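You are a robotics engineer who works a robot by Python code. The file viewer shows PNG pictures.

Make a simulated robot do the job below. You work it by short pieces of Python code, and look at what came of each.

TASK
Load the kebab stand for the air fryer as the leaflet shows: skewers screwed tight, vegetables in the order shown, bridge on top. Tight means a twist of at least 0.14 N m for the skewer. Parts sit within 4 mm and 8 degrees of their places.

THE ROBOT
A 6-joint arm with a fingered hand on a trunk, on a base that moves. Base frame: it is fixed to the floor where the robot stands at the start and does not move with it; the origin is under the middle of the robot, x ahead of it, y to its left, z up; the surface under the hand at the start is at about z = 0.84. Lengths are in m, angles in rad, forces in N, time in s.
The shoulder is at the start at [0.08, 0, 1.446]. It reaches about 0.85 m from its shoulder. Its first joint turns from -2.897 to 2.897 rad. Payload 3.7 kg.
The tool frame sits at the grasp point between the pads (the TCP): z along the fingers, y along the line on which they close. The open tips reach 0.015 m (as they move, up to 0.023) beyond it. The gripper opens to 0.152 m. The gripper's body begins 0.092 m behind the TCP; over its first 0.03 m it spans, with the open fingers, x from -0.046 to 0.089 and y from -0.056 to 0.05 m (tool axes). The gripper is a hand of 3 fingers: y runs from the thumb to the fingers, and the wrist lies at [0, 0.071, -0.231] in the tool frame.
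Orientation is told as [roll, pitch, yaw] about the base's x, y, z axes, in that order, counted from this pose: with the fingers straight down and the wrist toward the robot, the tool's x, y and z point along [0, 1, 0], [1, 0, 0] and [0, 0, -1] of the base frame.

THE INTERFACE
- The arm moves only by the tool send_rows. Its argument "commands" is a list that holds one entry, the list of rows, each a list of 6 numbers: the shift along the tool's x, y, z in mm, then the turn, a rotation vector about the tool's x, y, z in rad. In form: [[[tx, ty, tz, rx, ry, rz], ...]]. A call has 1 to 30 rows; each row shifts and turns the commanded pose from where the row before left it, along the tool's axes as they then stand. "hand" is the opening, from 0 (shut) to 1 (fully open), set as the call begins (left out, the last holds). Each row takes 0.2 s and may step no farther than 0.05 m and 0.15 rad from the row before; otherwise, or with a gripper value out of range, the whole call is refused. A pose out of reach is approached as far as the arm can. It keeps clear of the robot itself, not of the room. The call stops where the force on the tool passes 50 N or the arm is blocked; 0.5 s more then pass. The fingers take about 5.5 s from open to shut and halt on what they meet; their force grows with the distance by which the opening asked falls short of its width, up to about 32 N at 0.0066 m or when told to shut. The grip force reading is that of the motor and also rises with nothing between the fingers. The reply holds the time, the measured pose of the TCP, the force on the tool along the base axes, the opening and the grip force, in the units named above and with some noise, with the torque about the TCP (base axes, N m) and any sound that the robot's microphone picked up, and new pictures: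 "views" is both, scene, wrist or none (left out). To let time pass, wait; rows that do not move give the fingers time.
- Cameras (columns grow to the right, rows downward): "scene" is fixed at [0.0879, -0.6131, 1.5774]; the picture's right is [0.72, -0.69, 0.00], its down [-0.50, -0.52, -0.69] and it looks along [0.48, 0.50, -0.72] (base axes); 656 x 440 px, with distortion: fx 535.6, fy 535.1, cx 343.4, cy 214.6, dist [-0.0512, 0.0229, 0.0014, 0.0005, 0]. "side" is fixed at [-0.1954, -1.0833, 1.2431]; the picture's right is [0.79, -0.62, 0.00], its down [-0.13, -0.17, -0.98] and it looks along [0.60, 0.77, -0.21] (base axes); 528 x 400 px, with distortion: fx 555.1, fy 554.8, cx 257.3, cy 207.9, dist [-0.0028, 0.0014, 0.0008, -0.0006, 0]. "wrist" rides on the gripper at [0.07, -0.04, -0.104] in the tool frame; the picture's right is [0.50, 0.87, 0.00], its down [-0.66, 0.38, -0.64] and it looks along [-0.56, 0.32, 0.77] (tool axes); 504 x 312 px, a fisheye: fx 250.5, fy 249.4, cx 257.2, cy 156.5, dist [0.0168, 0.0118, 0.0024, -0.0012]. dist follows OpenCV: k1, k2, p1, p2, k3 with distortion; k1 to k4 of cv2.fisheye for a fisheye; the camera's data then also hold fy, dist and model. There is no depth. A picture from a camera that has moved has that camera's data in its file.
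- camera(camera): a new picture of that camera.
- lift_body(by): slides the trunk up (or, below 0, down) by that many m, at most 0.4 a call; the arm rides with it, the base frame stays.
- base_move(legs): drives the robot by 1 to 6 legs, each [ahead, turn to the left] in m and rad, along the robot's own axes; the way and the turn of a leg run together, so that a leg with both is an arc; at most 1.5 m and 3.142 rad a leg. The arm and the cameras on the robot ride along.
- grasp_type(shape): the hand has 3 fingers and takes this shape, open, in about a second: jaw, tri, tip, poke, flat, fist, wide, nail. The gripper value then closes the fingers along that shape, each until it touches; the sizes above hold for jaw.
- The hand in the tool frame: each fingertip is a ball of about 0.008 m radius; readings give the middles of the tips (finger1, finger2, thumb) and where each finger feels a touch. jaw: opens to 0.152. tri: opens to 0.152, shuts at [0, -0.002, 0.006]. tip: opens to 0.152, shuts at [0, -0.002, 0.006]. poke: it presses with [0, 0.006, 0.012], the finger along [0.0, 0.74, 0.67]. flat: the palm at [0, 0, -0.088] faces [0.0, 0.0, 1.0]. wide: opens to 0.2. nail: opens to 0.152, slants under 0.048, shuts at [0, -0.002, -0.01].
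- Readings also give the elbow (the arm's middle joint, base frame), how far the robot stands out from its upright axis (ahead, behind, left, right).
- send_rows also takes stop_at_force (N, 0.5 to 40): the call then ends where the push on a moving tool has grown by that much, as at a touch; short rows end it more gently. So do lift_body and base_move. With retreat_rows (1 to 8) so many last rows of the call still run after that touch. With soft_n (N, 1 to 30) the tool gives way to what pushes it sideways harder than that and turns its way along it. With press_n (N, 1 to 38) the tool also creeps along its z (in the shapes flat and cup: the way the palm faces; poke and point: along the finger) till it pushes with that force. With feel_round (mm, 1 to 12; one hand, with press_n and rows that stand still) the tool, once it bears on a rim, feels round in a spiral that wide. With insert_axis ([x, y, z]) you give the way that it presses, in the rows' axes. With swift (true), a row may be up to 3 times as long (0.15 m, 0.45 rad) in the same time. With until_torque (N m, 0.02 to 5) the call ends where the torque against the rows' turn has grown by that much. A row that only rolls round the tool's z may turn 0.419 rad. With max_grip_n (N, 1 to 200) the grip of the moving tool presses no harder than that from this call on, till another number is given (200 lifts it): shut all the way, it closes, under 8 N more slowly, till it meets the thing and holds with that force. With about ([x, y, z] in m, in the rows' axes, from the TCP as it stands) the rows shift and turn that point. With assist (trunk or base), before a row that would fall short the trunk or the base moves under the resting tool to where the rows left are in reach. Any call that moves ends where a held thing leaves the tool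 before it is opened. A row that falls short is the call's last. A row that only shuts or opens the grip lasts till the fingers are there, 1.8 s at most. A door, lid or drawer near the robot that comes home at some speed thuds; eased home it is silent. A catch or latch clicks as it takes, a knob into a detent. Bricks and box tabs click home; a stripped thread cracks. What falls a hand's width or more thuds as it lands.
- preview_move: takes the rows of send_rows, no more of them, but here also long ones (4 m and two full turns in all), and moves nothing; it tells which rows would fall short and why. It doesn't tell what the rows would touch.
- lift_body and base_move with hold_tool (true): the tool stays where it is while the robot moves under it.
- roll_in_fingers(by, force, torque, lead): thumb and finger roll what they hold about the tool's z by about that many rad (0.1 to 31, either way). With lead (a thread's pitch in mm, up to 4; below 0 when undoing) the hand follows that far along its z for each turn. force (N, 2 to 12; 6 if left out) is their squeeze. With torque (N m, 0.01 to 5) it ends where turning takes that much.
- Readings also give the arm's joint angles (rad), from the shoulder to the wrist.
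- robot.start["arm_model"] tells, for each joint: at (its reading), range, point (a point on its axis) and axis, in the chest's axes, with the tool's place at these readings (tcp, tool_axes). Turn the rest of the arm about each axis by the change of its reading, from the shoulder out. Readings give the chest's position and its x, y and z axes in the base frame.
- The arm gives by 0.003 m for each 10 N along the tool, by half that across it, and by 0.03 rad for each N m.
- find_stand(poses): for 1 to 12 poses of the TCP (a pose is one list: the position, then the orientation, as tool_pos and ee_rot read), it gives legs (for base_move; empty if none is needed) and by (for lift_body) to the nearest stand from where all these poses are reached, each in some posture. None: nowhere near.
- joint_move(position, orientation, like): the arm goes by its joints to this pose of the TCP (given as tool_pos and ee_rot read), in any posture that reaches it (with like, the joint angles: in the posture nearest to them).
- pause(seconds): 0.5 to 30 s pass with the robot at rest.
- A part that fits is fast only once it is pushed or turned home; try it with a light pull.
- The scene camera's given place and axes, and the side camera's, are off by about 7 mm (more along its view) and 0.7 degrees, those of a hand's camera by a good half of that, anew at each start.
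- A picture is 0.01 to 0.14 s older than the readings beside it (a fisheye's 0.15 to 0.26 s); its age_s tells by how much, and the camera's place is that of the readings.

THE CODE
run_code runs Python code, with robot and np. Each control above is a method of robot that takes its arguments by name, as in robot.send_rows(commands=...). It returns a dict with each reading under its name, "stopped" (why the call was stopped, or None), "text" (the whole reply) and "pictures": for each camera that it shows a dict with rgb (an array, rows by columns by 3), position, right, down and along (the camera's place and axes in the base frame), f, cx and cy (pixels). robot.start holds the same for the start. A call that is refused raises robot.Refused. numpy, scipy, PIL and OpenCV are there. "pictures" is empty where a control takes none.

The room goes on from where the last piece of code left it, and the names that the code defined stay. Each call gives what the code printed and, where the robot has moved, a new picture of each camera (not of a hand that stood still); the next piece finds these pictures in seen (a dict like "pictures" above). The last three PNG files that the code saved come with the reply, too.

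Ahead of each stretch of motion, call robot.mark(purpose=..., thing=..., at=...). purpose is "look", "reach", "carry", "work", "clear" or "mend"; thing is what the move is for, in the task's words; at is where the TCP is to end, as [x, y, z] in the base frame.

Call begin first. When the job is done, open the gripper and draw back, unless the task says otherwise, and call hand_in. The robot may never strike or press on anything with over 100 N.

Request:
begin()

```text
The code runs in /workdir/runs/start0.
clock: 0.0
tool_pos: [0.5351, 0.0543, 0.9223]
ee_rot: [0.0, 0.0, -0.002]
wrist_force: [0.3, -0.6, -0.1]
ft_torque: [-0.03, 0.03, 0.02]
grip_width: 0.1519
grasp_force: 0.1
shape: jaw
fingertips: [[0.073, 0.0423, 0.0059], [-0.0723, 0.0424, 0.0056], [0.0003, -0.0842, 0.0051]]
joint angles: [-0.103, 0.873, 0.0, 0.443, 0.073, -2.011, 0.11]
elbow: [0.3665, 0.029, 1.252]
trunk travel left (down, up): [-0.806, 0.034]
robot x, y, heading: [-0.0018, 0.0008, 0.003]
stands out: [0.659, 0.268, 0.304, 0.304]
chest position: [-0.0002, 0.0007, 1.4462]
chest axes: [[1.0, 0.0, 0.0], [0.0, 1.0, 0.0], [0.0, 0.0, 1.0]]
at 0 s; pictures: scene, wrist, side
```

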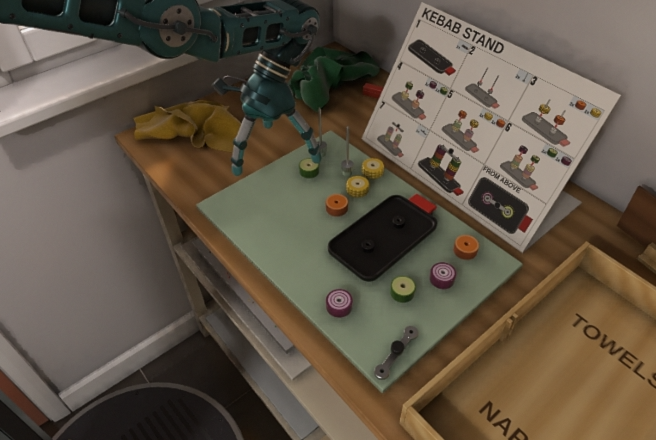

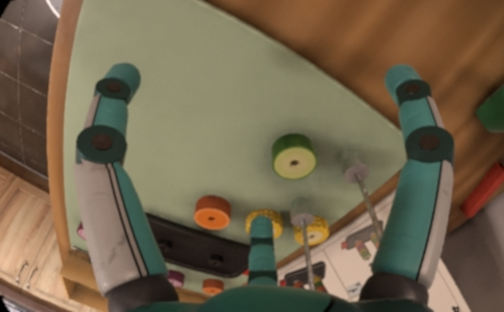

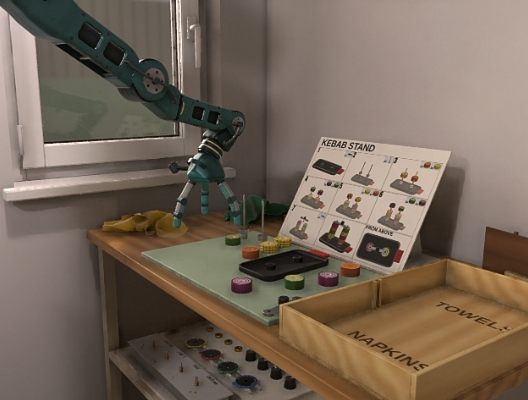

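```python
from PIL import Image
import cv2
print(robot.start.keys())
print(robot.start['arm_model'])
P=robot.start['pictures']
for k,v in P.items():
    print(k,{a:b for a,b in v.items() if a!='rgb'})
def crop(img,x0,y0,x1,y1,s,name):
    im=Image.fromarray(np.asarray(img).astype(np.uint8)).crop((x0,y0,x1,y1)).resize((int((x1-x0)*s),int((y1-y0)*s)),Image.LANCZOS); im.save(name)
crop(P['scene']['rgb'],355,0,630,260,4,'a.png')
crop(P['scene']['rgb'],280,95,500,395,4,'b.png')
crop(P['side']['rgb'],200,130,460,330,5,'c.png')
```

```text
dict_keys(['stopped', 'text', 'clock', 'tool_pos', 'ee_rot', 'wrist_force', 'ft_torque', 'grip_width', 'grasp_force', 'shape', 'fingertips', 'joint angles', 'elbow', 'trunk travel left (down, up)', 'robot x, y, heading', 'stands out', 'chest position', 'chest axes', 'pictures', 'arm_model'])
{'at': [-0.10228, 0.87301, 0.0, 0.44244, 0.07261, -2.0101, 0.10926], 'range': [[-2.86234, 2.86234], [-1.15192, 2.16421], [0.0, 0.0], [0.03491, 2.56563], [-2.86234, 2.86234], [-2.00713, 0.95993], [-3.00197, 3.00197]], 'point': [[0.0799, 0.0, 0.0983], [0.0799, 0.0, 0.0001], [0.158, 0.008, -0.0657], [0.3625, 0.029, -0.1923], [0.4343, 0.0363, -0.2474], [0.6056, 0.0539, -0.2924], [0.5606, 0.0539, -0.346]], 'axis': [[0.0, 0.0, -1.0], [0.1021, -0.9948, 0.0], [0.0, 0.0, 0.0], [0.1021, -0.9948, 0.0], [0.9625, 0.0988, -0.2525], [0.0836, -0.994, -0.0701], [-0.6428, 0.0, -0.7661]], 'slides': [False, False, False, False, False, False, False], 'tcp': [0.5349, 0.0539, -0.5229], 'tool_axes': [[0.0, 1.0, 0.0001], [1.0, 0.0, 0.0], [0.0, 0.0001, -1.0]]}
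scene {'position': array([ 0.0879, -0.6131,  1.5774]), 'right': array([ 0.725 , -0.6888,  0.    ]), 'down': array([-0.4964, -0.5225, -0.6932]), 'along': array([ 0.4775,  0.5025, -0.7207]), 'f': 535.6, 'cx': 343.4, 'cy': 214.6, 'fy': 535.1, 'dist': array([-0.0512,  0.0229,  0.0014,  0.0005,  0.    ]), 'model': 'radial', 'age_s': 0.091}
wrist {'position': array([0.4952, 0.1238, 1.0261]), 'right': array([0.8654, 0.501 , 0.0024]), 'down': array([ 0.3819, -0.6629,  0.644 ]), 'along': array([ 0.3242, -0.5564, -0.765 ]), 'f': 250.5, 'cx': 257.2, 'cy': 156.5, 'fy': 249.4, 'dist': array([ 0.0168,  0.0118,  0.0024, -0.0012]), 'model': 'fisheye', 'age_s': 0.225}
side {'position': array([-0.1954, -1.0833,  1.2431]), 'right': array([ 0.7866, -0.6175,  0.    ]), 'down': array([-0.1315, -0.1675, -0.9771]), 'along': array([ 0.6033,  0.7685, -0.2129]), 'f': 555.1, 'cx': 257.3, 'cy': 207.9, 'fy': 554.8, 'dist': array([-0.0028,  0.0014,  0.0008, -0.0006,  0.    ]), 'model': 'radial', 'age_s': 0.107}
at 0 s; pictures: a.png, b.png, c.png
```

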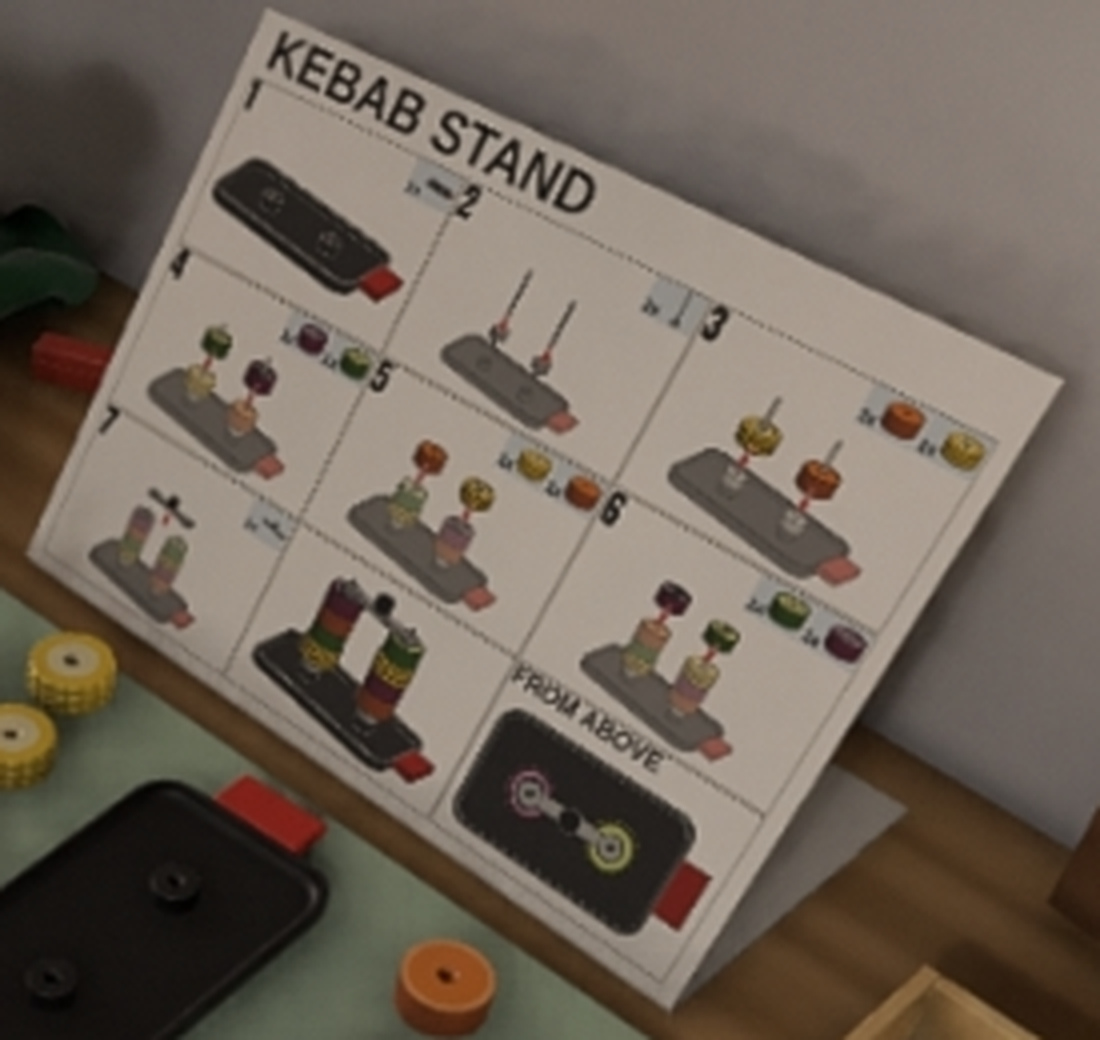

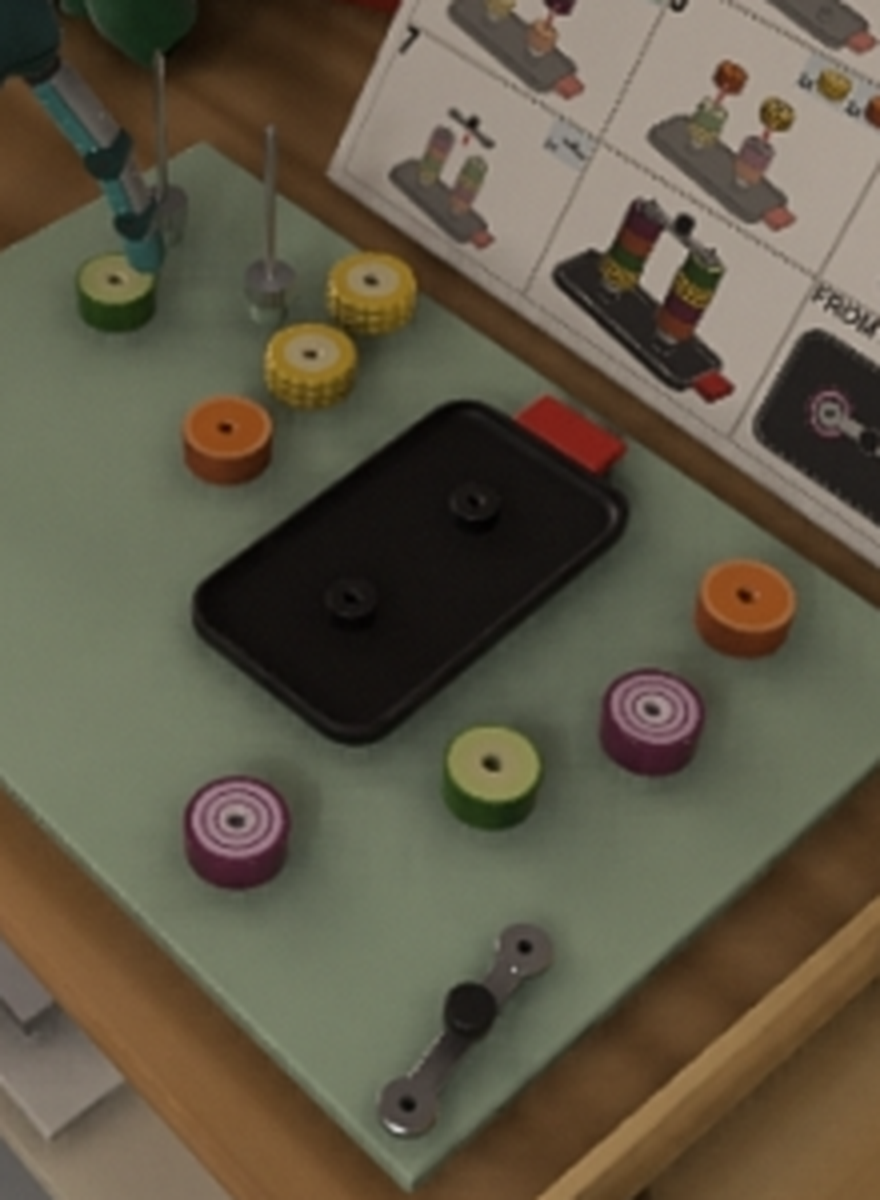

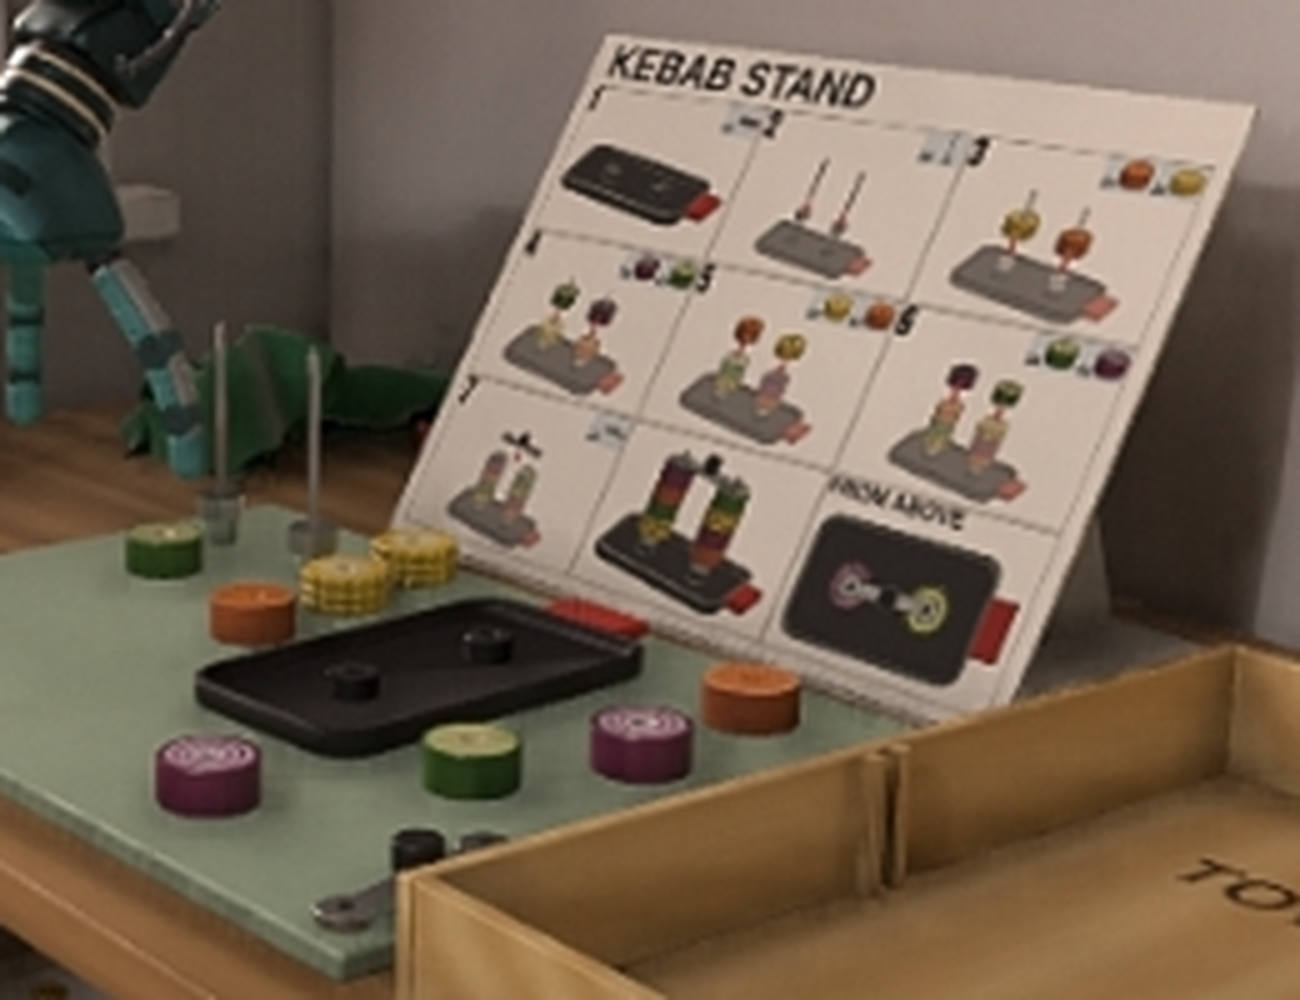

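```python
def grab(cam,n=6):
    ims=[];p=None
    for i in range(n):
        r=robot.camera(camera=cam); p=r['pictures'][cam]; ims.append(np.asarray(p['rgb']).astype(float))
    q=dict(p); q['rgb']=np.mean(ims,0); q['r']={k:v for k,v in r.items() if k!='pictures'}
    return q
S0=grab('scene',10); D0=grab('side',10); W0=grab('wrist',10)
print(S0['r']['text'])
def crop(img,x0,y0,x1,y1,s,name,gamma=1.0,grid=0):
    a=(255*(np.clip(np.asarray(img,float),0,255)/255)**gamma).astype(np.uint8)
    im=Image.fromarray(a).crop((x0,y0,x1,y1)).resize((int((x1-x0)*s),int((y1-y0)*s)),Image.BICUBIC)
    if grid:
        from PIL import ImageDraw
        d=ImageDraw.Draw(im)
        for x in range((x0//grid+1)*grid,x1,grid):
            X=(x-x0+0.5)*s; d.line([(X,0),(X,8)],fill=(255,255,0)); d.text((X+2,8),str(x),fill=(255,255,0))
            for y in range((y0//grid+1)*grid,y1,grid):
                Y=(y-y0+0.5)*s; d.point([(X,Y),(X+1,Y),(X-1,Y),(X,Y+1),(X,Y-1)],fill=(0,255,255))
        for y in range((y0//grid+1)*grid,y1,grid):
            Y=(y-y0+0.5)*s; d.line([(0,Y),(8,Y)],fill=(255,255,0)); d.text((10,Y-5),str(y),fill=(255,255,0))
    im.save(name); return im
crop(S0['rgb'],290,100,400,225,9,'a.png',0.8,10)
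crop(D0['rgb'],215,185,305,265,12,'b.png',0.8,10)
crop(W0['rgb'],180,110,420,312,5,'c.png',0.9,10)
```

```text
taken
at 0 s; pictures: a.png, b.png, c.png
```

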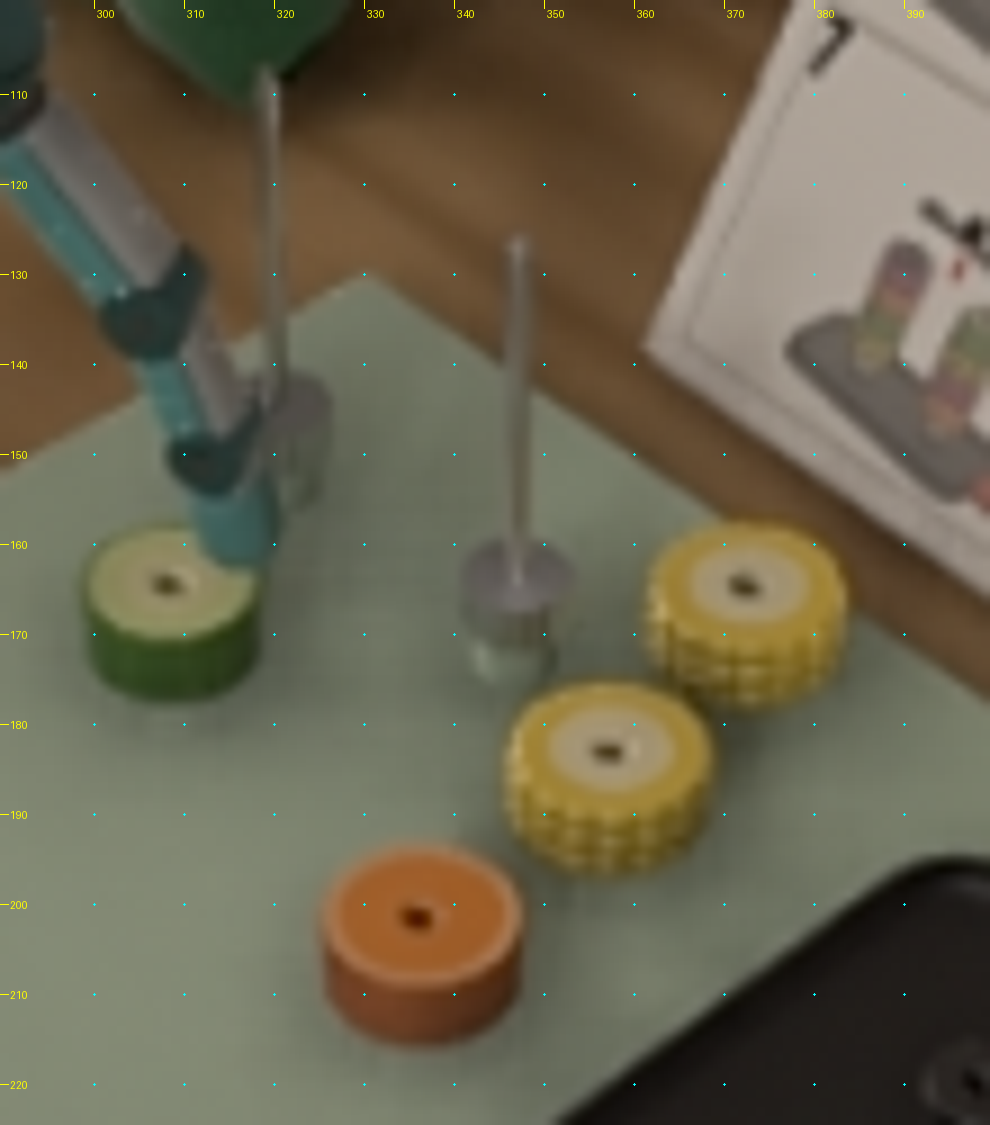

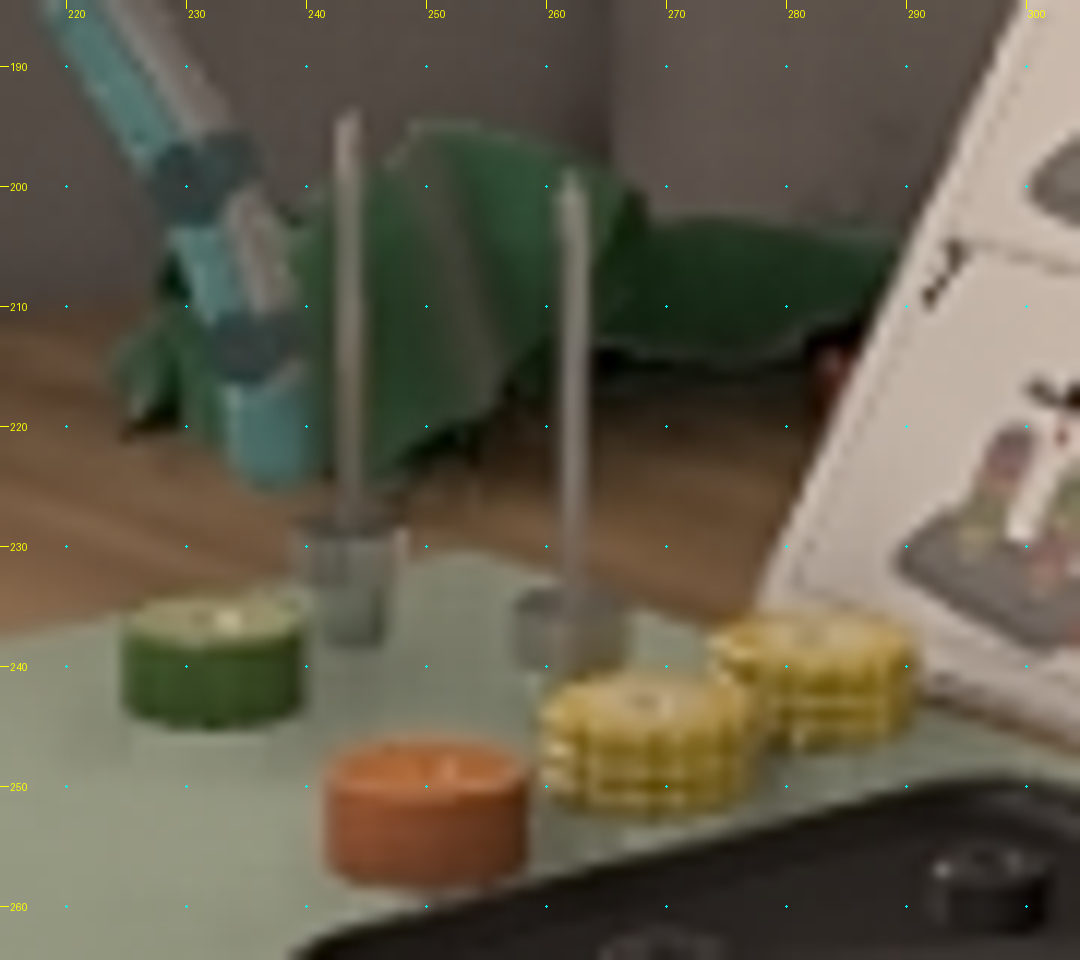

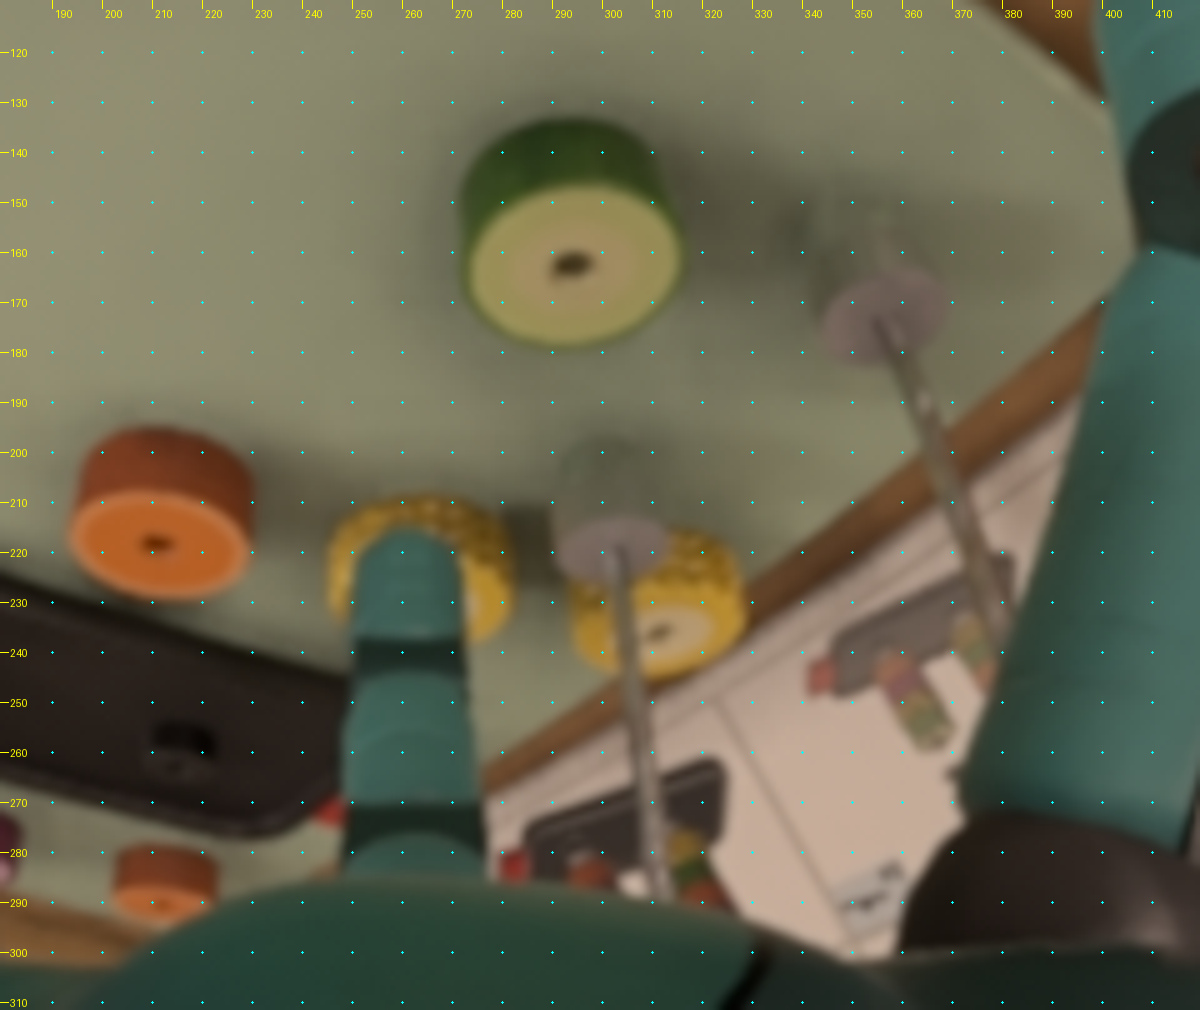

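```python
crop(S0['rgb'],315,185,490,325,7,'a.png',0.6,10)
crop(D0['rgb'],220,240,370,325,8,'b.png',0.6,10)
crop(S0['rgb'],360,315,430,395,12,'c.png',0.8,10)
```

```text
at 0 s; pictures: a.png, b.png, c.png
```

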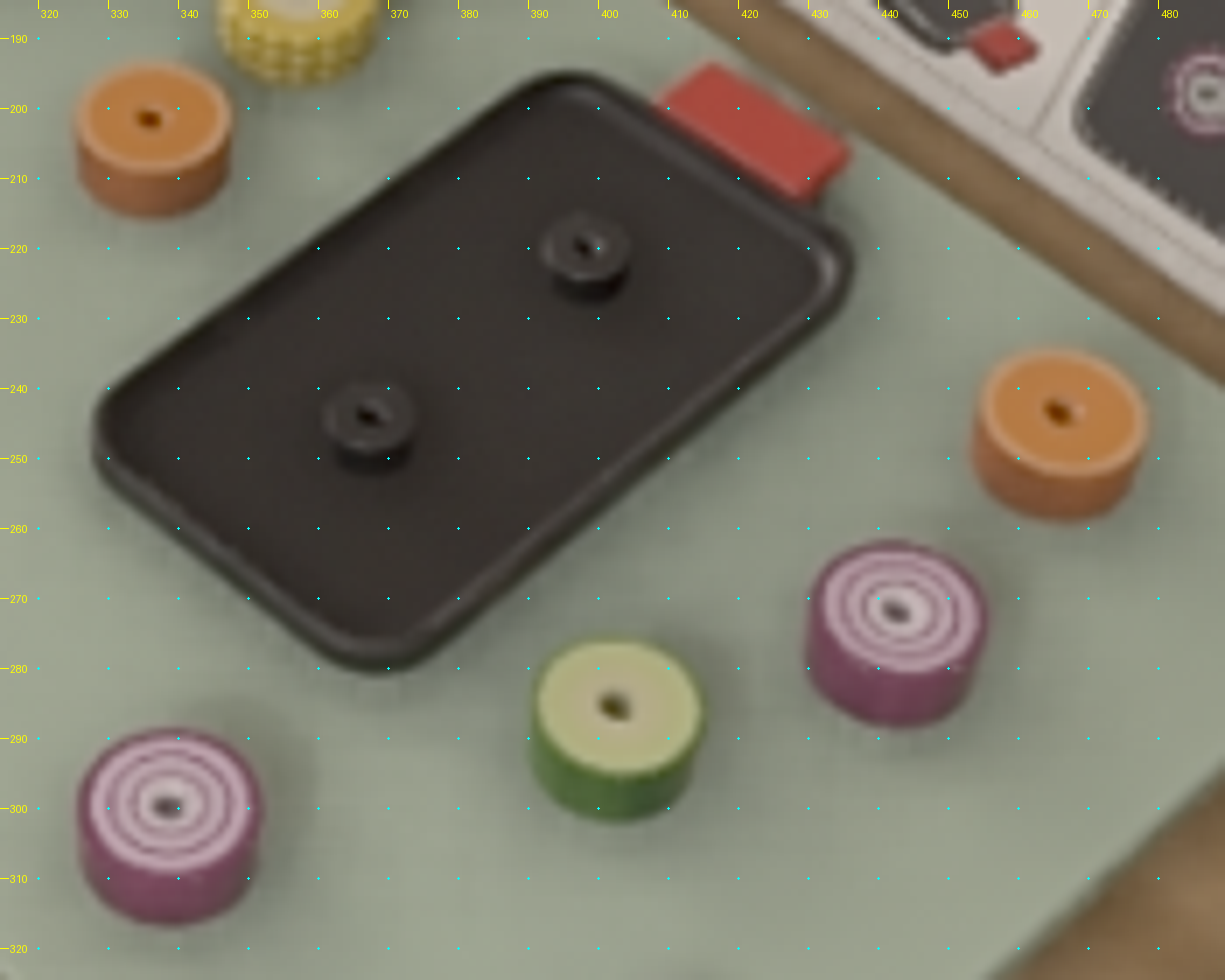

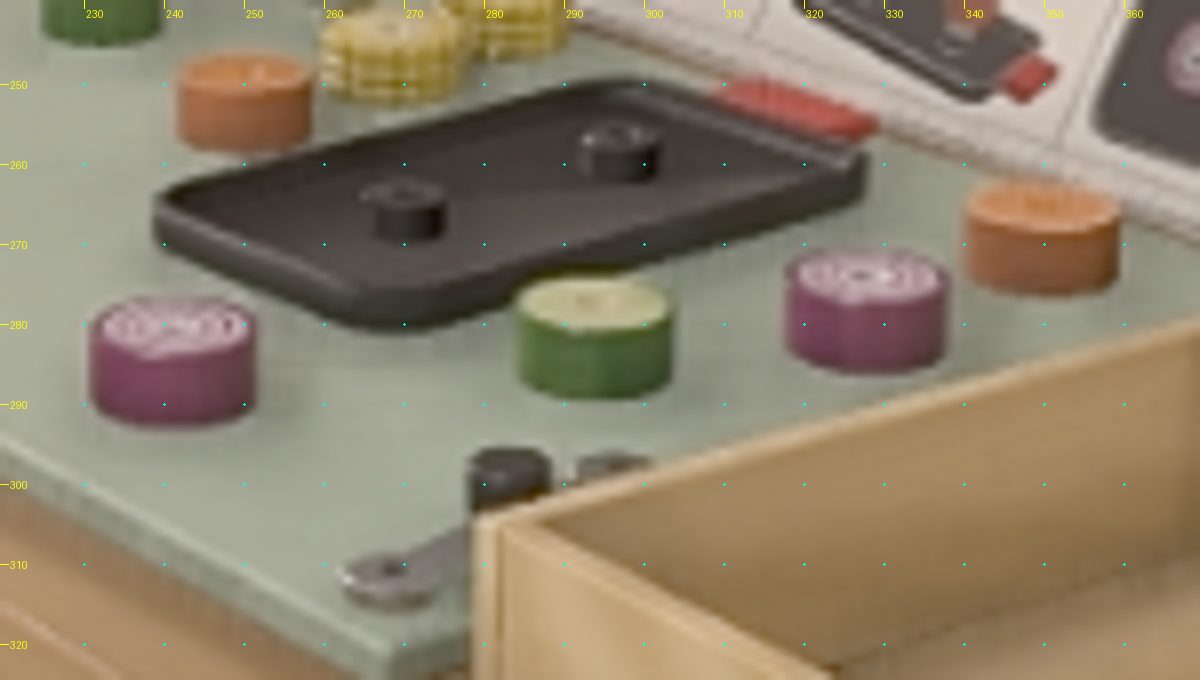

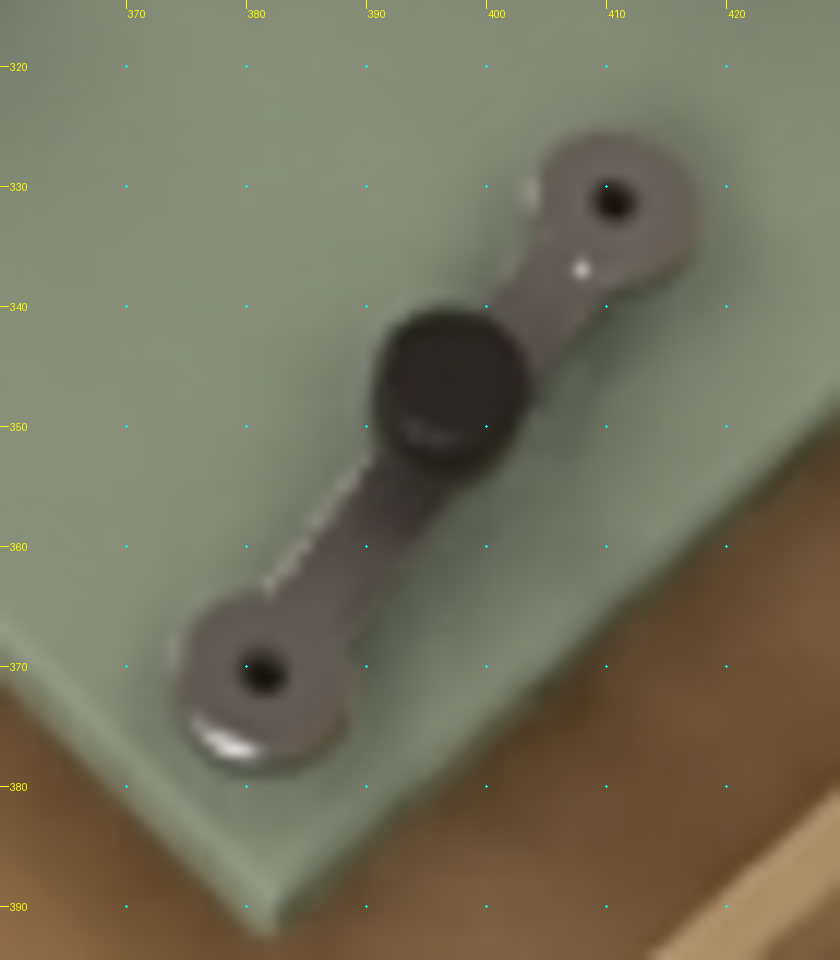

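```python
src=np.float32([[422,2.5],[621,95],[522.5,252.5],[361.5,138]])
dst=np.float32([[0,0],[1400,0],[1400,1100],[0,1100]])
H=cv2.getPerspectiveTransform(src,dst)
w=cv2.warpPerspective(S0['rgb'].astype(np.float32),H,(1400,1100),flags=cv2.INTER_LANCZOS4)
Image.fromarray(np.clip(w*1.4,0,255).astype(np.uint8)).save('a.png')
crop(W0['rgb'],60,190,270,312,6,'b.png',0.6,10)
```

```text
at 0 s; pictures: a.png, b.png
```

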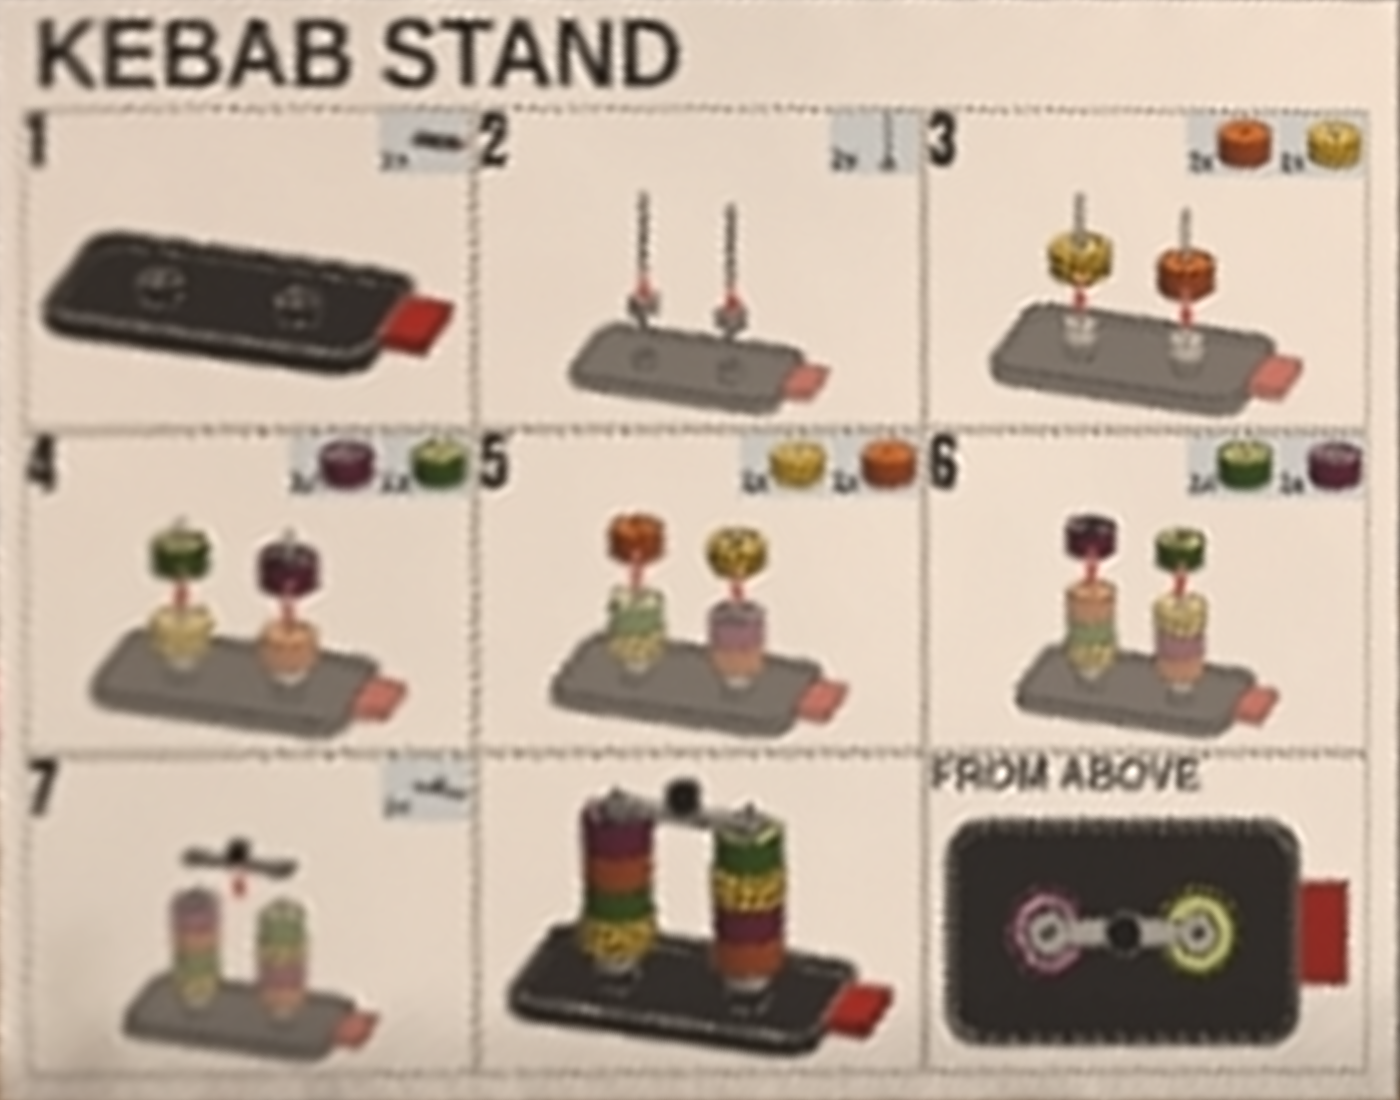

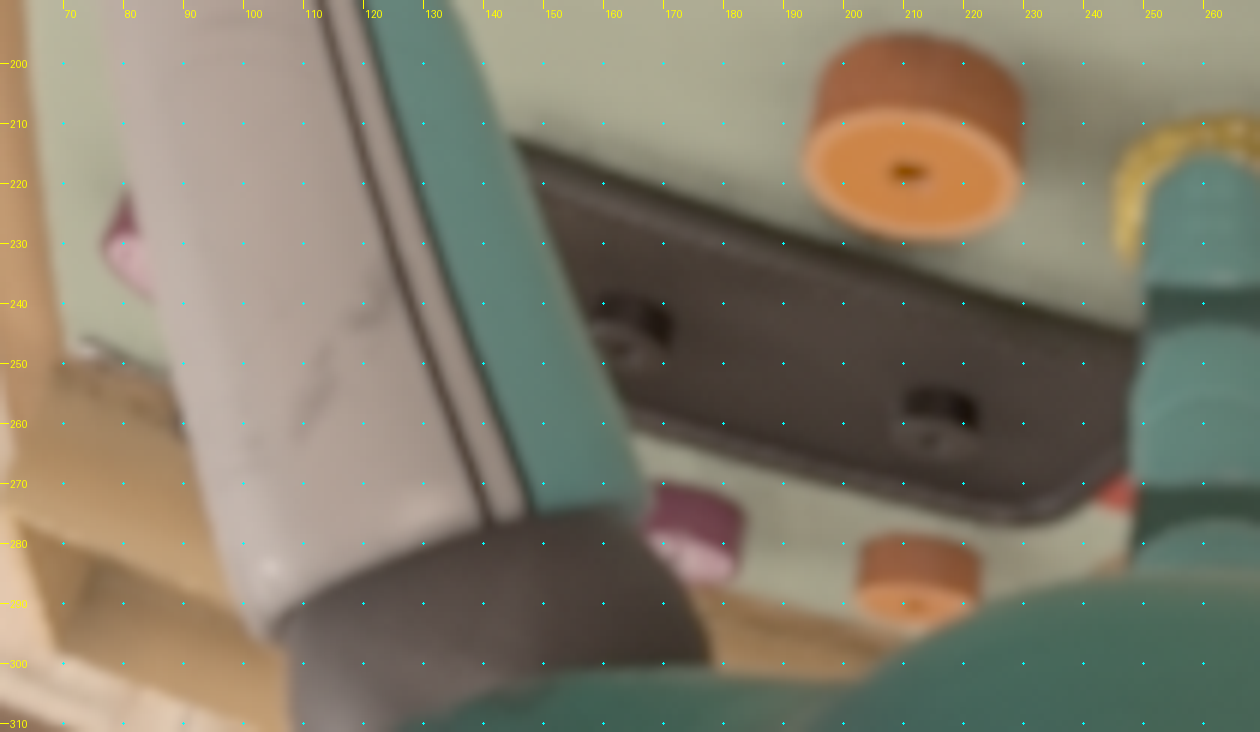

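```python
from scipy.spatial.transform import Rotation as Rot
from scipy.optimize import least_squares
R0=np.array([[0,1,0],[1,0,0],[0,0,-1.]]).T
def Rtool(rpy): return Rot.from_euler('xyz',rpy).as_matrix()@R0
def camRT(p):
    R=np.array([p['right'],p['down'],p['along']]).T
    u,_,vt=np.linalg.svd(R); return u@vt,np.array(p['position'],float)
def projc(p,Xc):
    Xc=np.atleast_2d(Xc); d=p['dist']
    if p['model']=='fisheye':
        r=np.hypot(Xc[:,0],Xc[:,1]); th=np.arctan2(r,Xc[:,2])
        thd=th*(1+d[0]*th**2+d[1]*th**4+d[2]*th**6+d[3]*th**8)
        s=thd/np.maximum(r,1e-12); x=Xc[:,0]*s; y=Xc[:,1]*s
    else:
        a=Xc[:,0]/Xc[:,2]; b=Xc[:,1]/Xc[:,2]; r2=a*a+b*b
        k=1+d[0]*r2+d[1]*r2**2+d[4]*r2**3
        x=a*k+2*d[2]*a*b+d[3]*(r2+2*a*a); y=b*k+d[2]*(r2+2*b*b)+2*d[3]*a*b
    return np.c_[p['f']*x+p['cx'],p['fy']*y+p['cy']]
def corrRT(p,c=None):
    R,T=camRT(p)
    if c is not None: T=T+R@c[:3]; R=R@Rot.from_rotvec(c[3:6]).as_matrix()
    return R,T
def proj(p,X,c=None):
    R,T=corrRT(p,c); return projc(p,(np.atleast_2d(X)-T)@R)
def ray(p,uv,c=None):
    R,T=corrRT(p,c)
    x0=np.array([(uv[0]-p['cx'])/p['f'],(uv[1]-p['cy'])/p['fy']])
    s=least_squares(lambda x:projc(p,np.r_[x,1.])[0]-uv,x0).x
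    d=R@np.r_[s,1.]; return T,d/np.linalg.norm(d)
def onz(p,uv,z,c=None):
    T,d=ray(p,uv,c); return T+d*(z-T[2])/d[2]
def tri(obs):
    A=np.zeros((3,3));b=np.zeros(3)
    for p,uv,c in obs:
        T,d=ray(p,uv,c); M=np.eye(3)-np.outer(d,d); A+=M;b+=M@T
    return np.linalg.solve(A,b)
views={'S0':(S0,'scene'),'D0':(D0,'side'),'W0':(W0,'wrist')}
OBS={
 'g1':{'S0':(308.4,164.4),'D0':(232.4,236.1),'W0':(294.4,162.6)},
 'o1':{'S0':(336.3,201.4),'D0':(250.1,248.4),'W0':(211.4,218.4)},
 'y1':{'S0':(357.4,183.0),'D0':(268.7,243.0)},
 'y2':{'S0':(372.6,164.5),'D0':(282.4,237.5),'W0':(311.5,236.0)},
 'o2':{'S0':(466.3,243.4),'D0':(349.9,265.3),'W0':(212.3,290.5)},
 'p2':{'S0':(442.9,271.7),'D0':(327.8,273.9)},
 'g2':{'S0':(402.7,285.4),'D0':(293.7,277.2)},
 'p1':{'S0':(338.8,299.5),'D0':(241.2,280.3)},
 'bA':{'S0':(367.3,244.0),'D0':(270.0,263.8),'W0':(162.8,247.0)},
 'bB':{'S0':(398.0,219.8),'D0':(297.0,256.4),'W0':(214.6,262.5)},
 'k1c':{'S0':(347.0,163.3),'D0':(262.2,234.7),'W0':(302.7,219.5)},
 'k2c':{'S0':(320.4,144.3),'D0':(243.8,228.5),'W0':(356.3,173.3)},
 'k1t':{'S0':(347.1,125.5),'D0':(262.1,198.6)},
 'k2t':{'S0':(319.0,106.6),'D0':(243.4,193.4)},
 'br1':{'S0':(381.4,370.6),'D0':(268.3,310.7)},
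 'brk':{'S0':(397.2,345.6),'D0':(283.2,297.3)},
 'm1':{'S0':(381.6,389.5),'D0':(268.3,321.7)},
 'm2':{'S0':(330.0,130.0),'D0':(253,230.3)},
}
for k,o in OBS.items():
    X=tri([(views[v][0],uv,None) for v,uv in o.items()])
    print(k,X.round(4),{v:(proj(views[v][0],X)[0]-uv).round(1) for v,uv in o.items()})
st=robot.start
tips=[np.array(st['tool_pos'])+Rtool(st['ee_rot'])@np.array(t) for t in st['fingertips']]
for v in views: print(v,proj(views[v][0],tips).round(1))
crop(S0['rgb'],210,70,330,185,9,'a.png',0.7,10)
crop(D0['rgb'],160,150,250,235,12,'b.png',0.7,10)
crop(W0['rgb'],60,40,460,270,3,'c.png',0.8,10)
```

```text
g1 [0.5927 0.0226 0.8755] {'S0': array([-1.1,  2. ]), 'D0': array([-0. , -0.4]), 'W0': array([3.6, 2.8])}
o1 [ 0.5647 -0.0883  0.8728] {'S0': array([-1.4,  1.2]), 'D0': array([0.2, 0.1]), 'W0': array([2. , 2.3])}
y1 [ 0.6316 -0.0776  0.8723] {'S0': array([-0.9,  0.2]), 'D0': array([ 0.7, -0.1])}
y2 [ 0.6845 -0.0651  0.8738] {'S0': array([-1.6,  2.6]), 'D0': array([0.2, 0.1]), 'W0': array([3.5, 3.6])}
o2 [ 0.6578 -0.318   0.8705] {'S0': array([-2.3,  1.6]), 'D0': array([0.6, 0.7]), 'W0': array([1.4, 2.2])}
p2 [ 0.5815 -0.3294  0.8727] {'S0': array([-1.5,  0.3]), 'D0': array([ 1.2, -0.3])}
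g2 [ 0.5125 -0.3025  0.8731] {'S0': array([-1.3,  0.3]), 'D0': array([ 1.1, -0.2])}
p1 [ 0.4196 -0.2513  0.8724] {'S0': array([-0.9,  0.2]), 'D0': array([ 0.8, -0.1])}
bA [ 0.5351 -0.1984  0.8684] {'S0': array([-1.8,  0.9]), 'D0': array([0.3, 0.4]), 'W0': array([1.4, 2. ])}
bB [ 0.614  -0.1978  0.8696] {'S0': array([-2. ,  1.7]), 'D0': array([0.3, 0.5]), 'W0': array([2. , 2.7])}
k1c [ 0.6446 -0.0335  0.8815] {'S0': array([-1.4,  2.4]), 'D0': array([ 0.1, -0.1]), 'W0': array([3.7, 3.6])}
k2c [0.6446 0.0442 0.8829] {'S0': array([-1. ,  2.9]), 'D0': array([-0.1, -0.4]), 'W0': array([5. , 3.7])}
k1t [ 0.6515 -0.027   0.9721] {'S0': array([-1.1,  0.2]), 'D0': array([ 0.8, -0.1])}
k2t [0.6539 0.0543 0.9727] {'S0': array([-0.9,  0.2]), 'D0': array([ 0.7, -0.1])}
br1 [ 0.3846 -0.3786  0.86  ] {'S0': array([-1.2,  0.2]), 'D0': array([ 1. , -0.2])}
brk [ 0.4255 -0.3709  0.8727] {'S0': array([-1.2,  0.2]), 'D0': array([ 1. , -0.2])}
m1 [ 0.3685 -0.3966  0.8499] {'S0': array([-0.4,  0.1]), 'D0': array([ 0.4, -0.1])}
m2 [0.724  0.1032 0.8524] {'S0': array([-1.1,  0.2]), 'D0': array([ 0.9, -0.1])}
S0 [[266.9 130. ]
 [314.2 163.8]
 [236.6 175.9]]
D0 [[204.5 213.5]
 [236.8 223.8]
 [176.4 225.7]]
W0 [[401.3  74.7]
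 [256.9 227.1]
 [110.9  74.3]]
at 0 s; pictures: a.png, b.png, c.png
```

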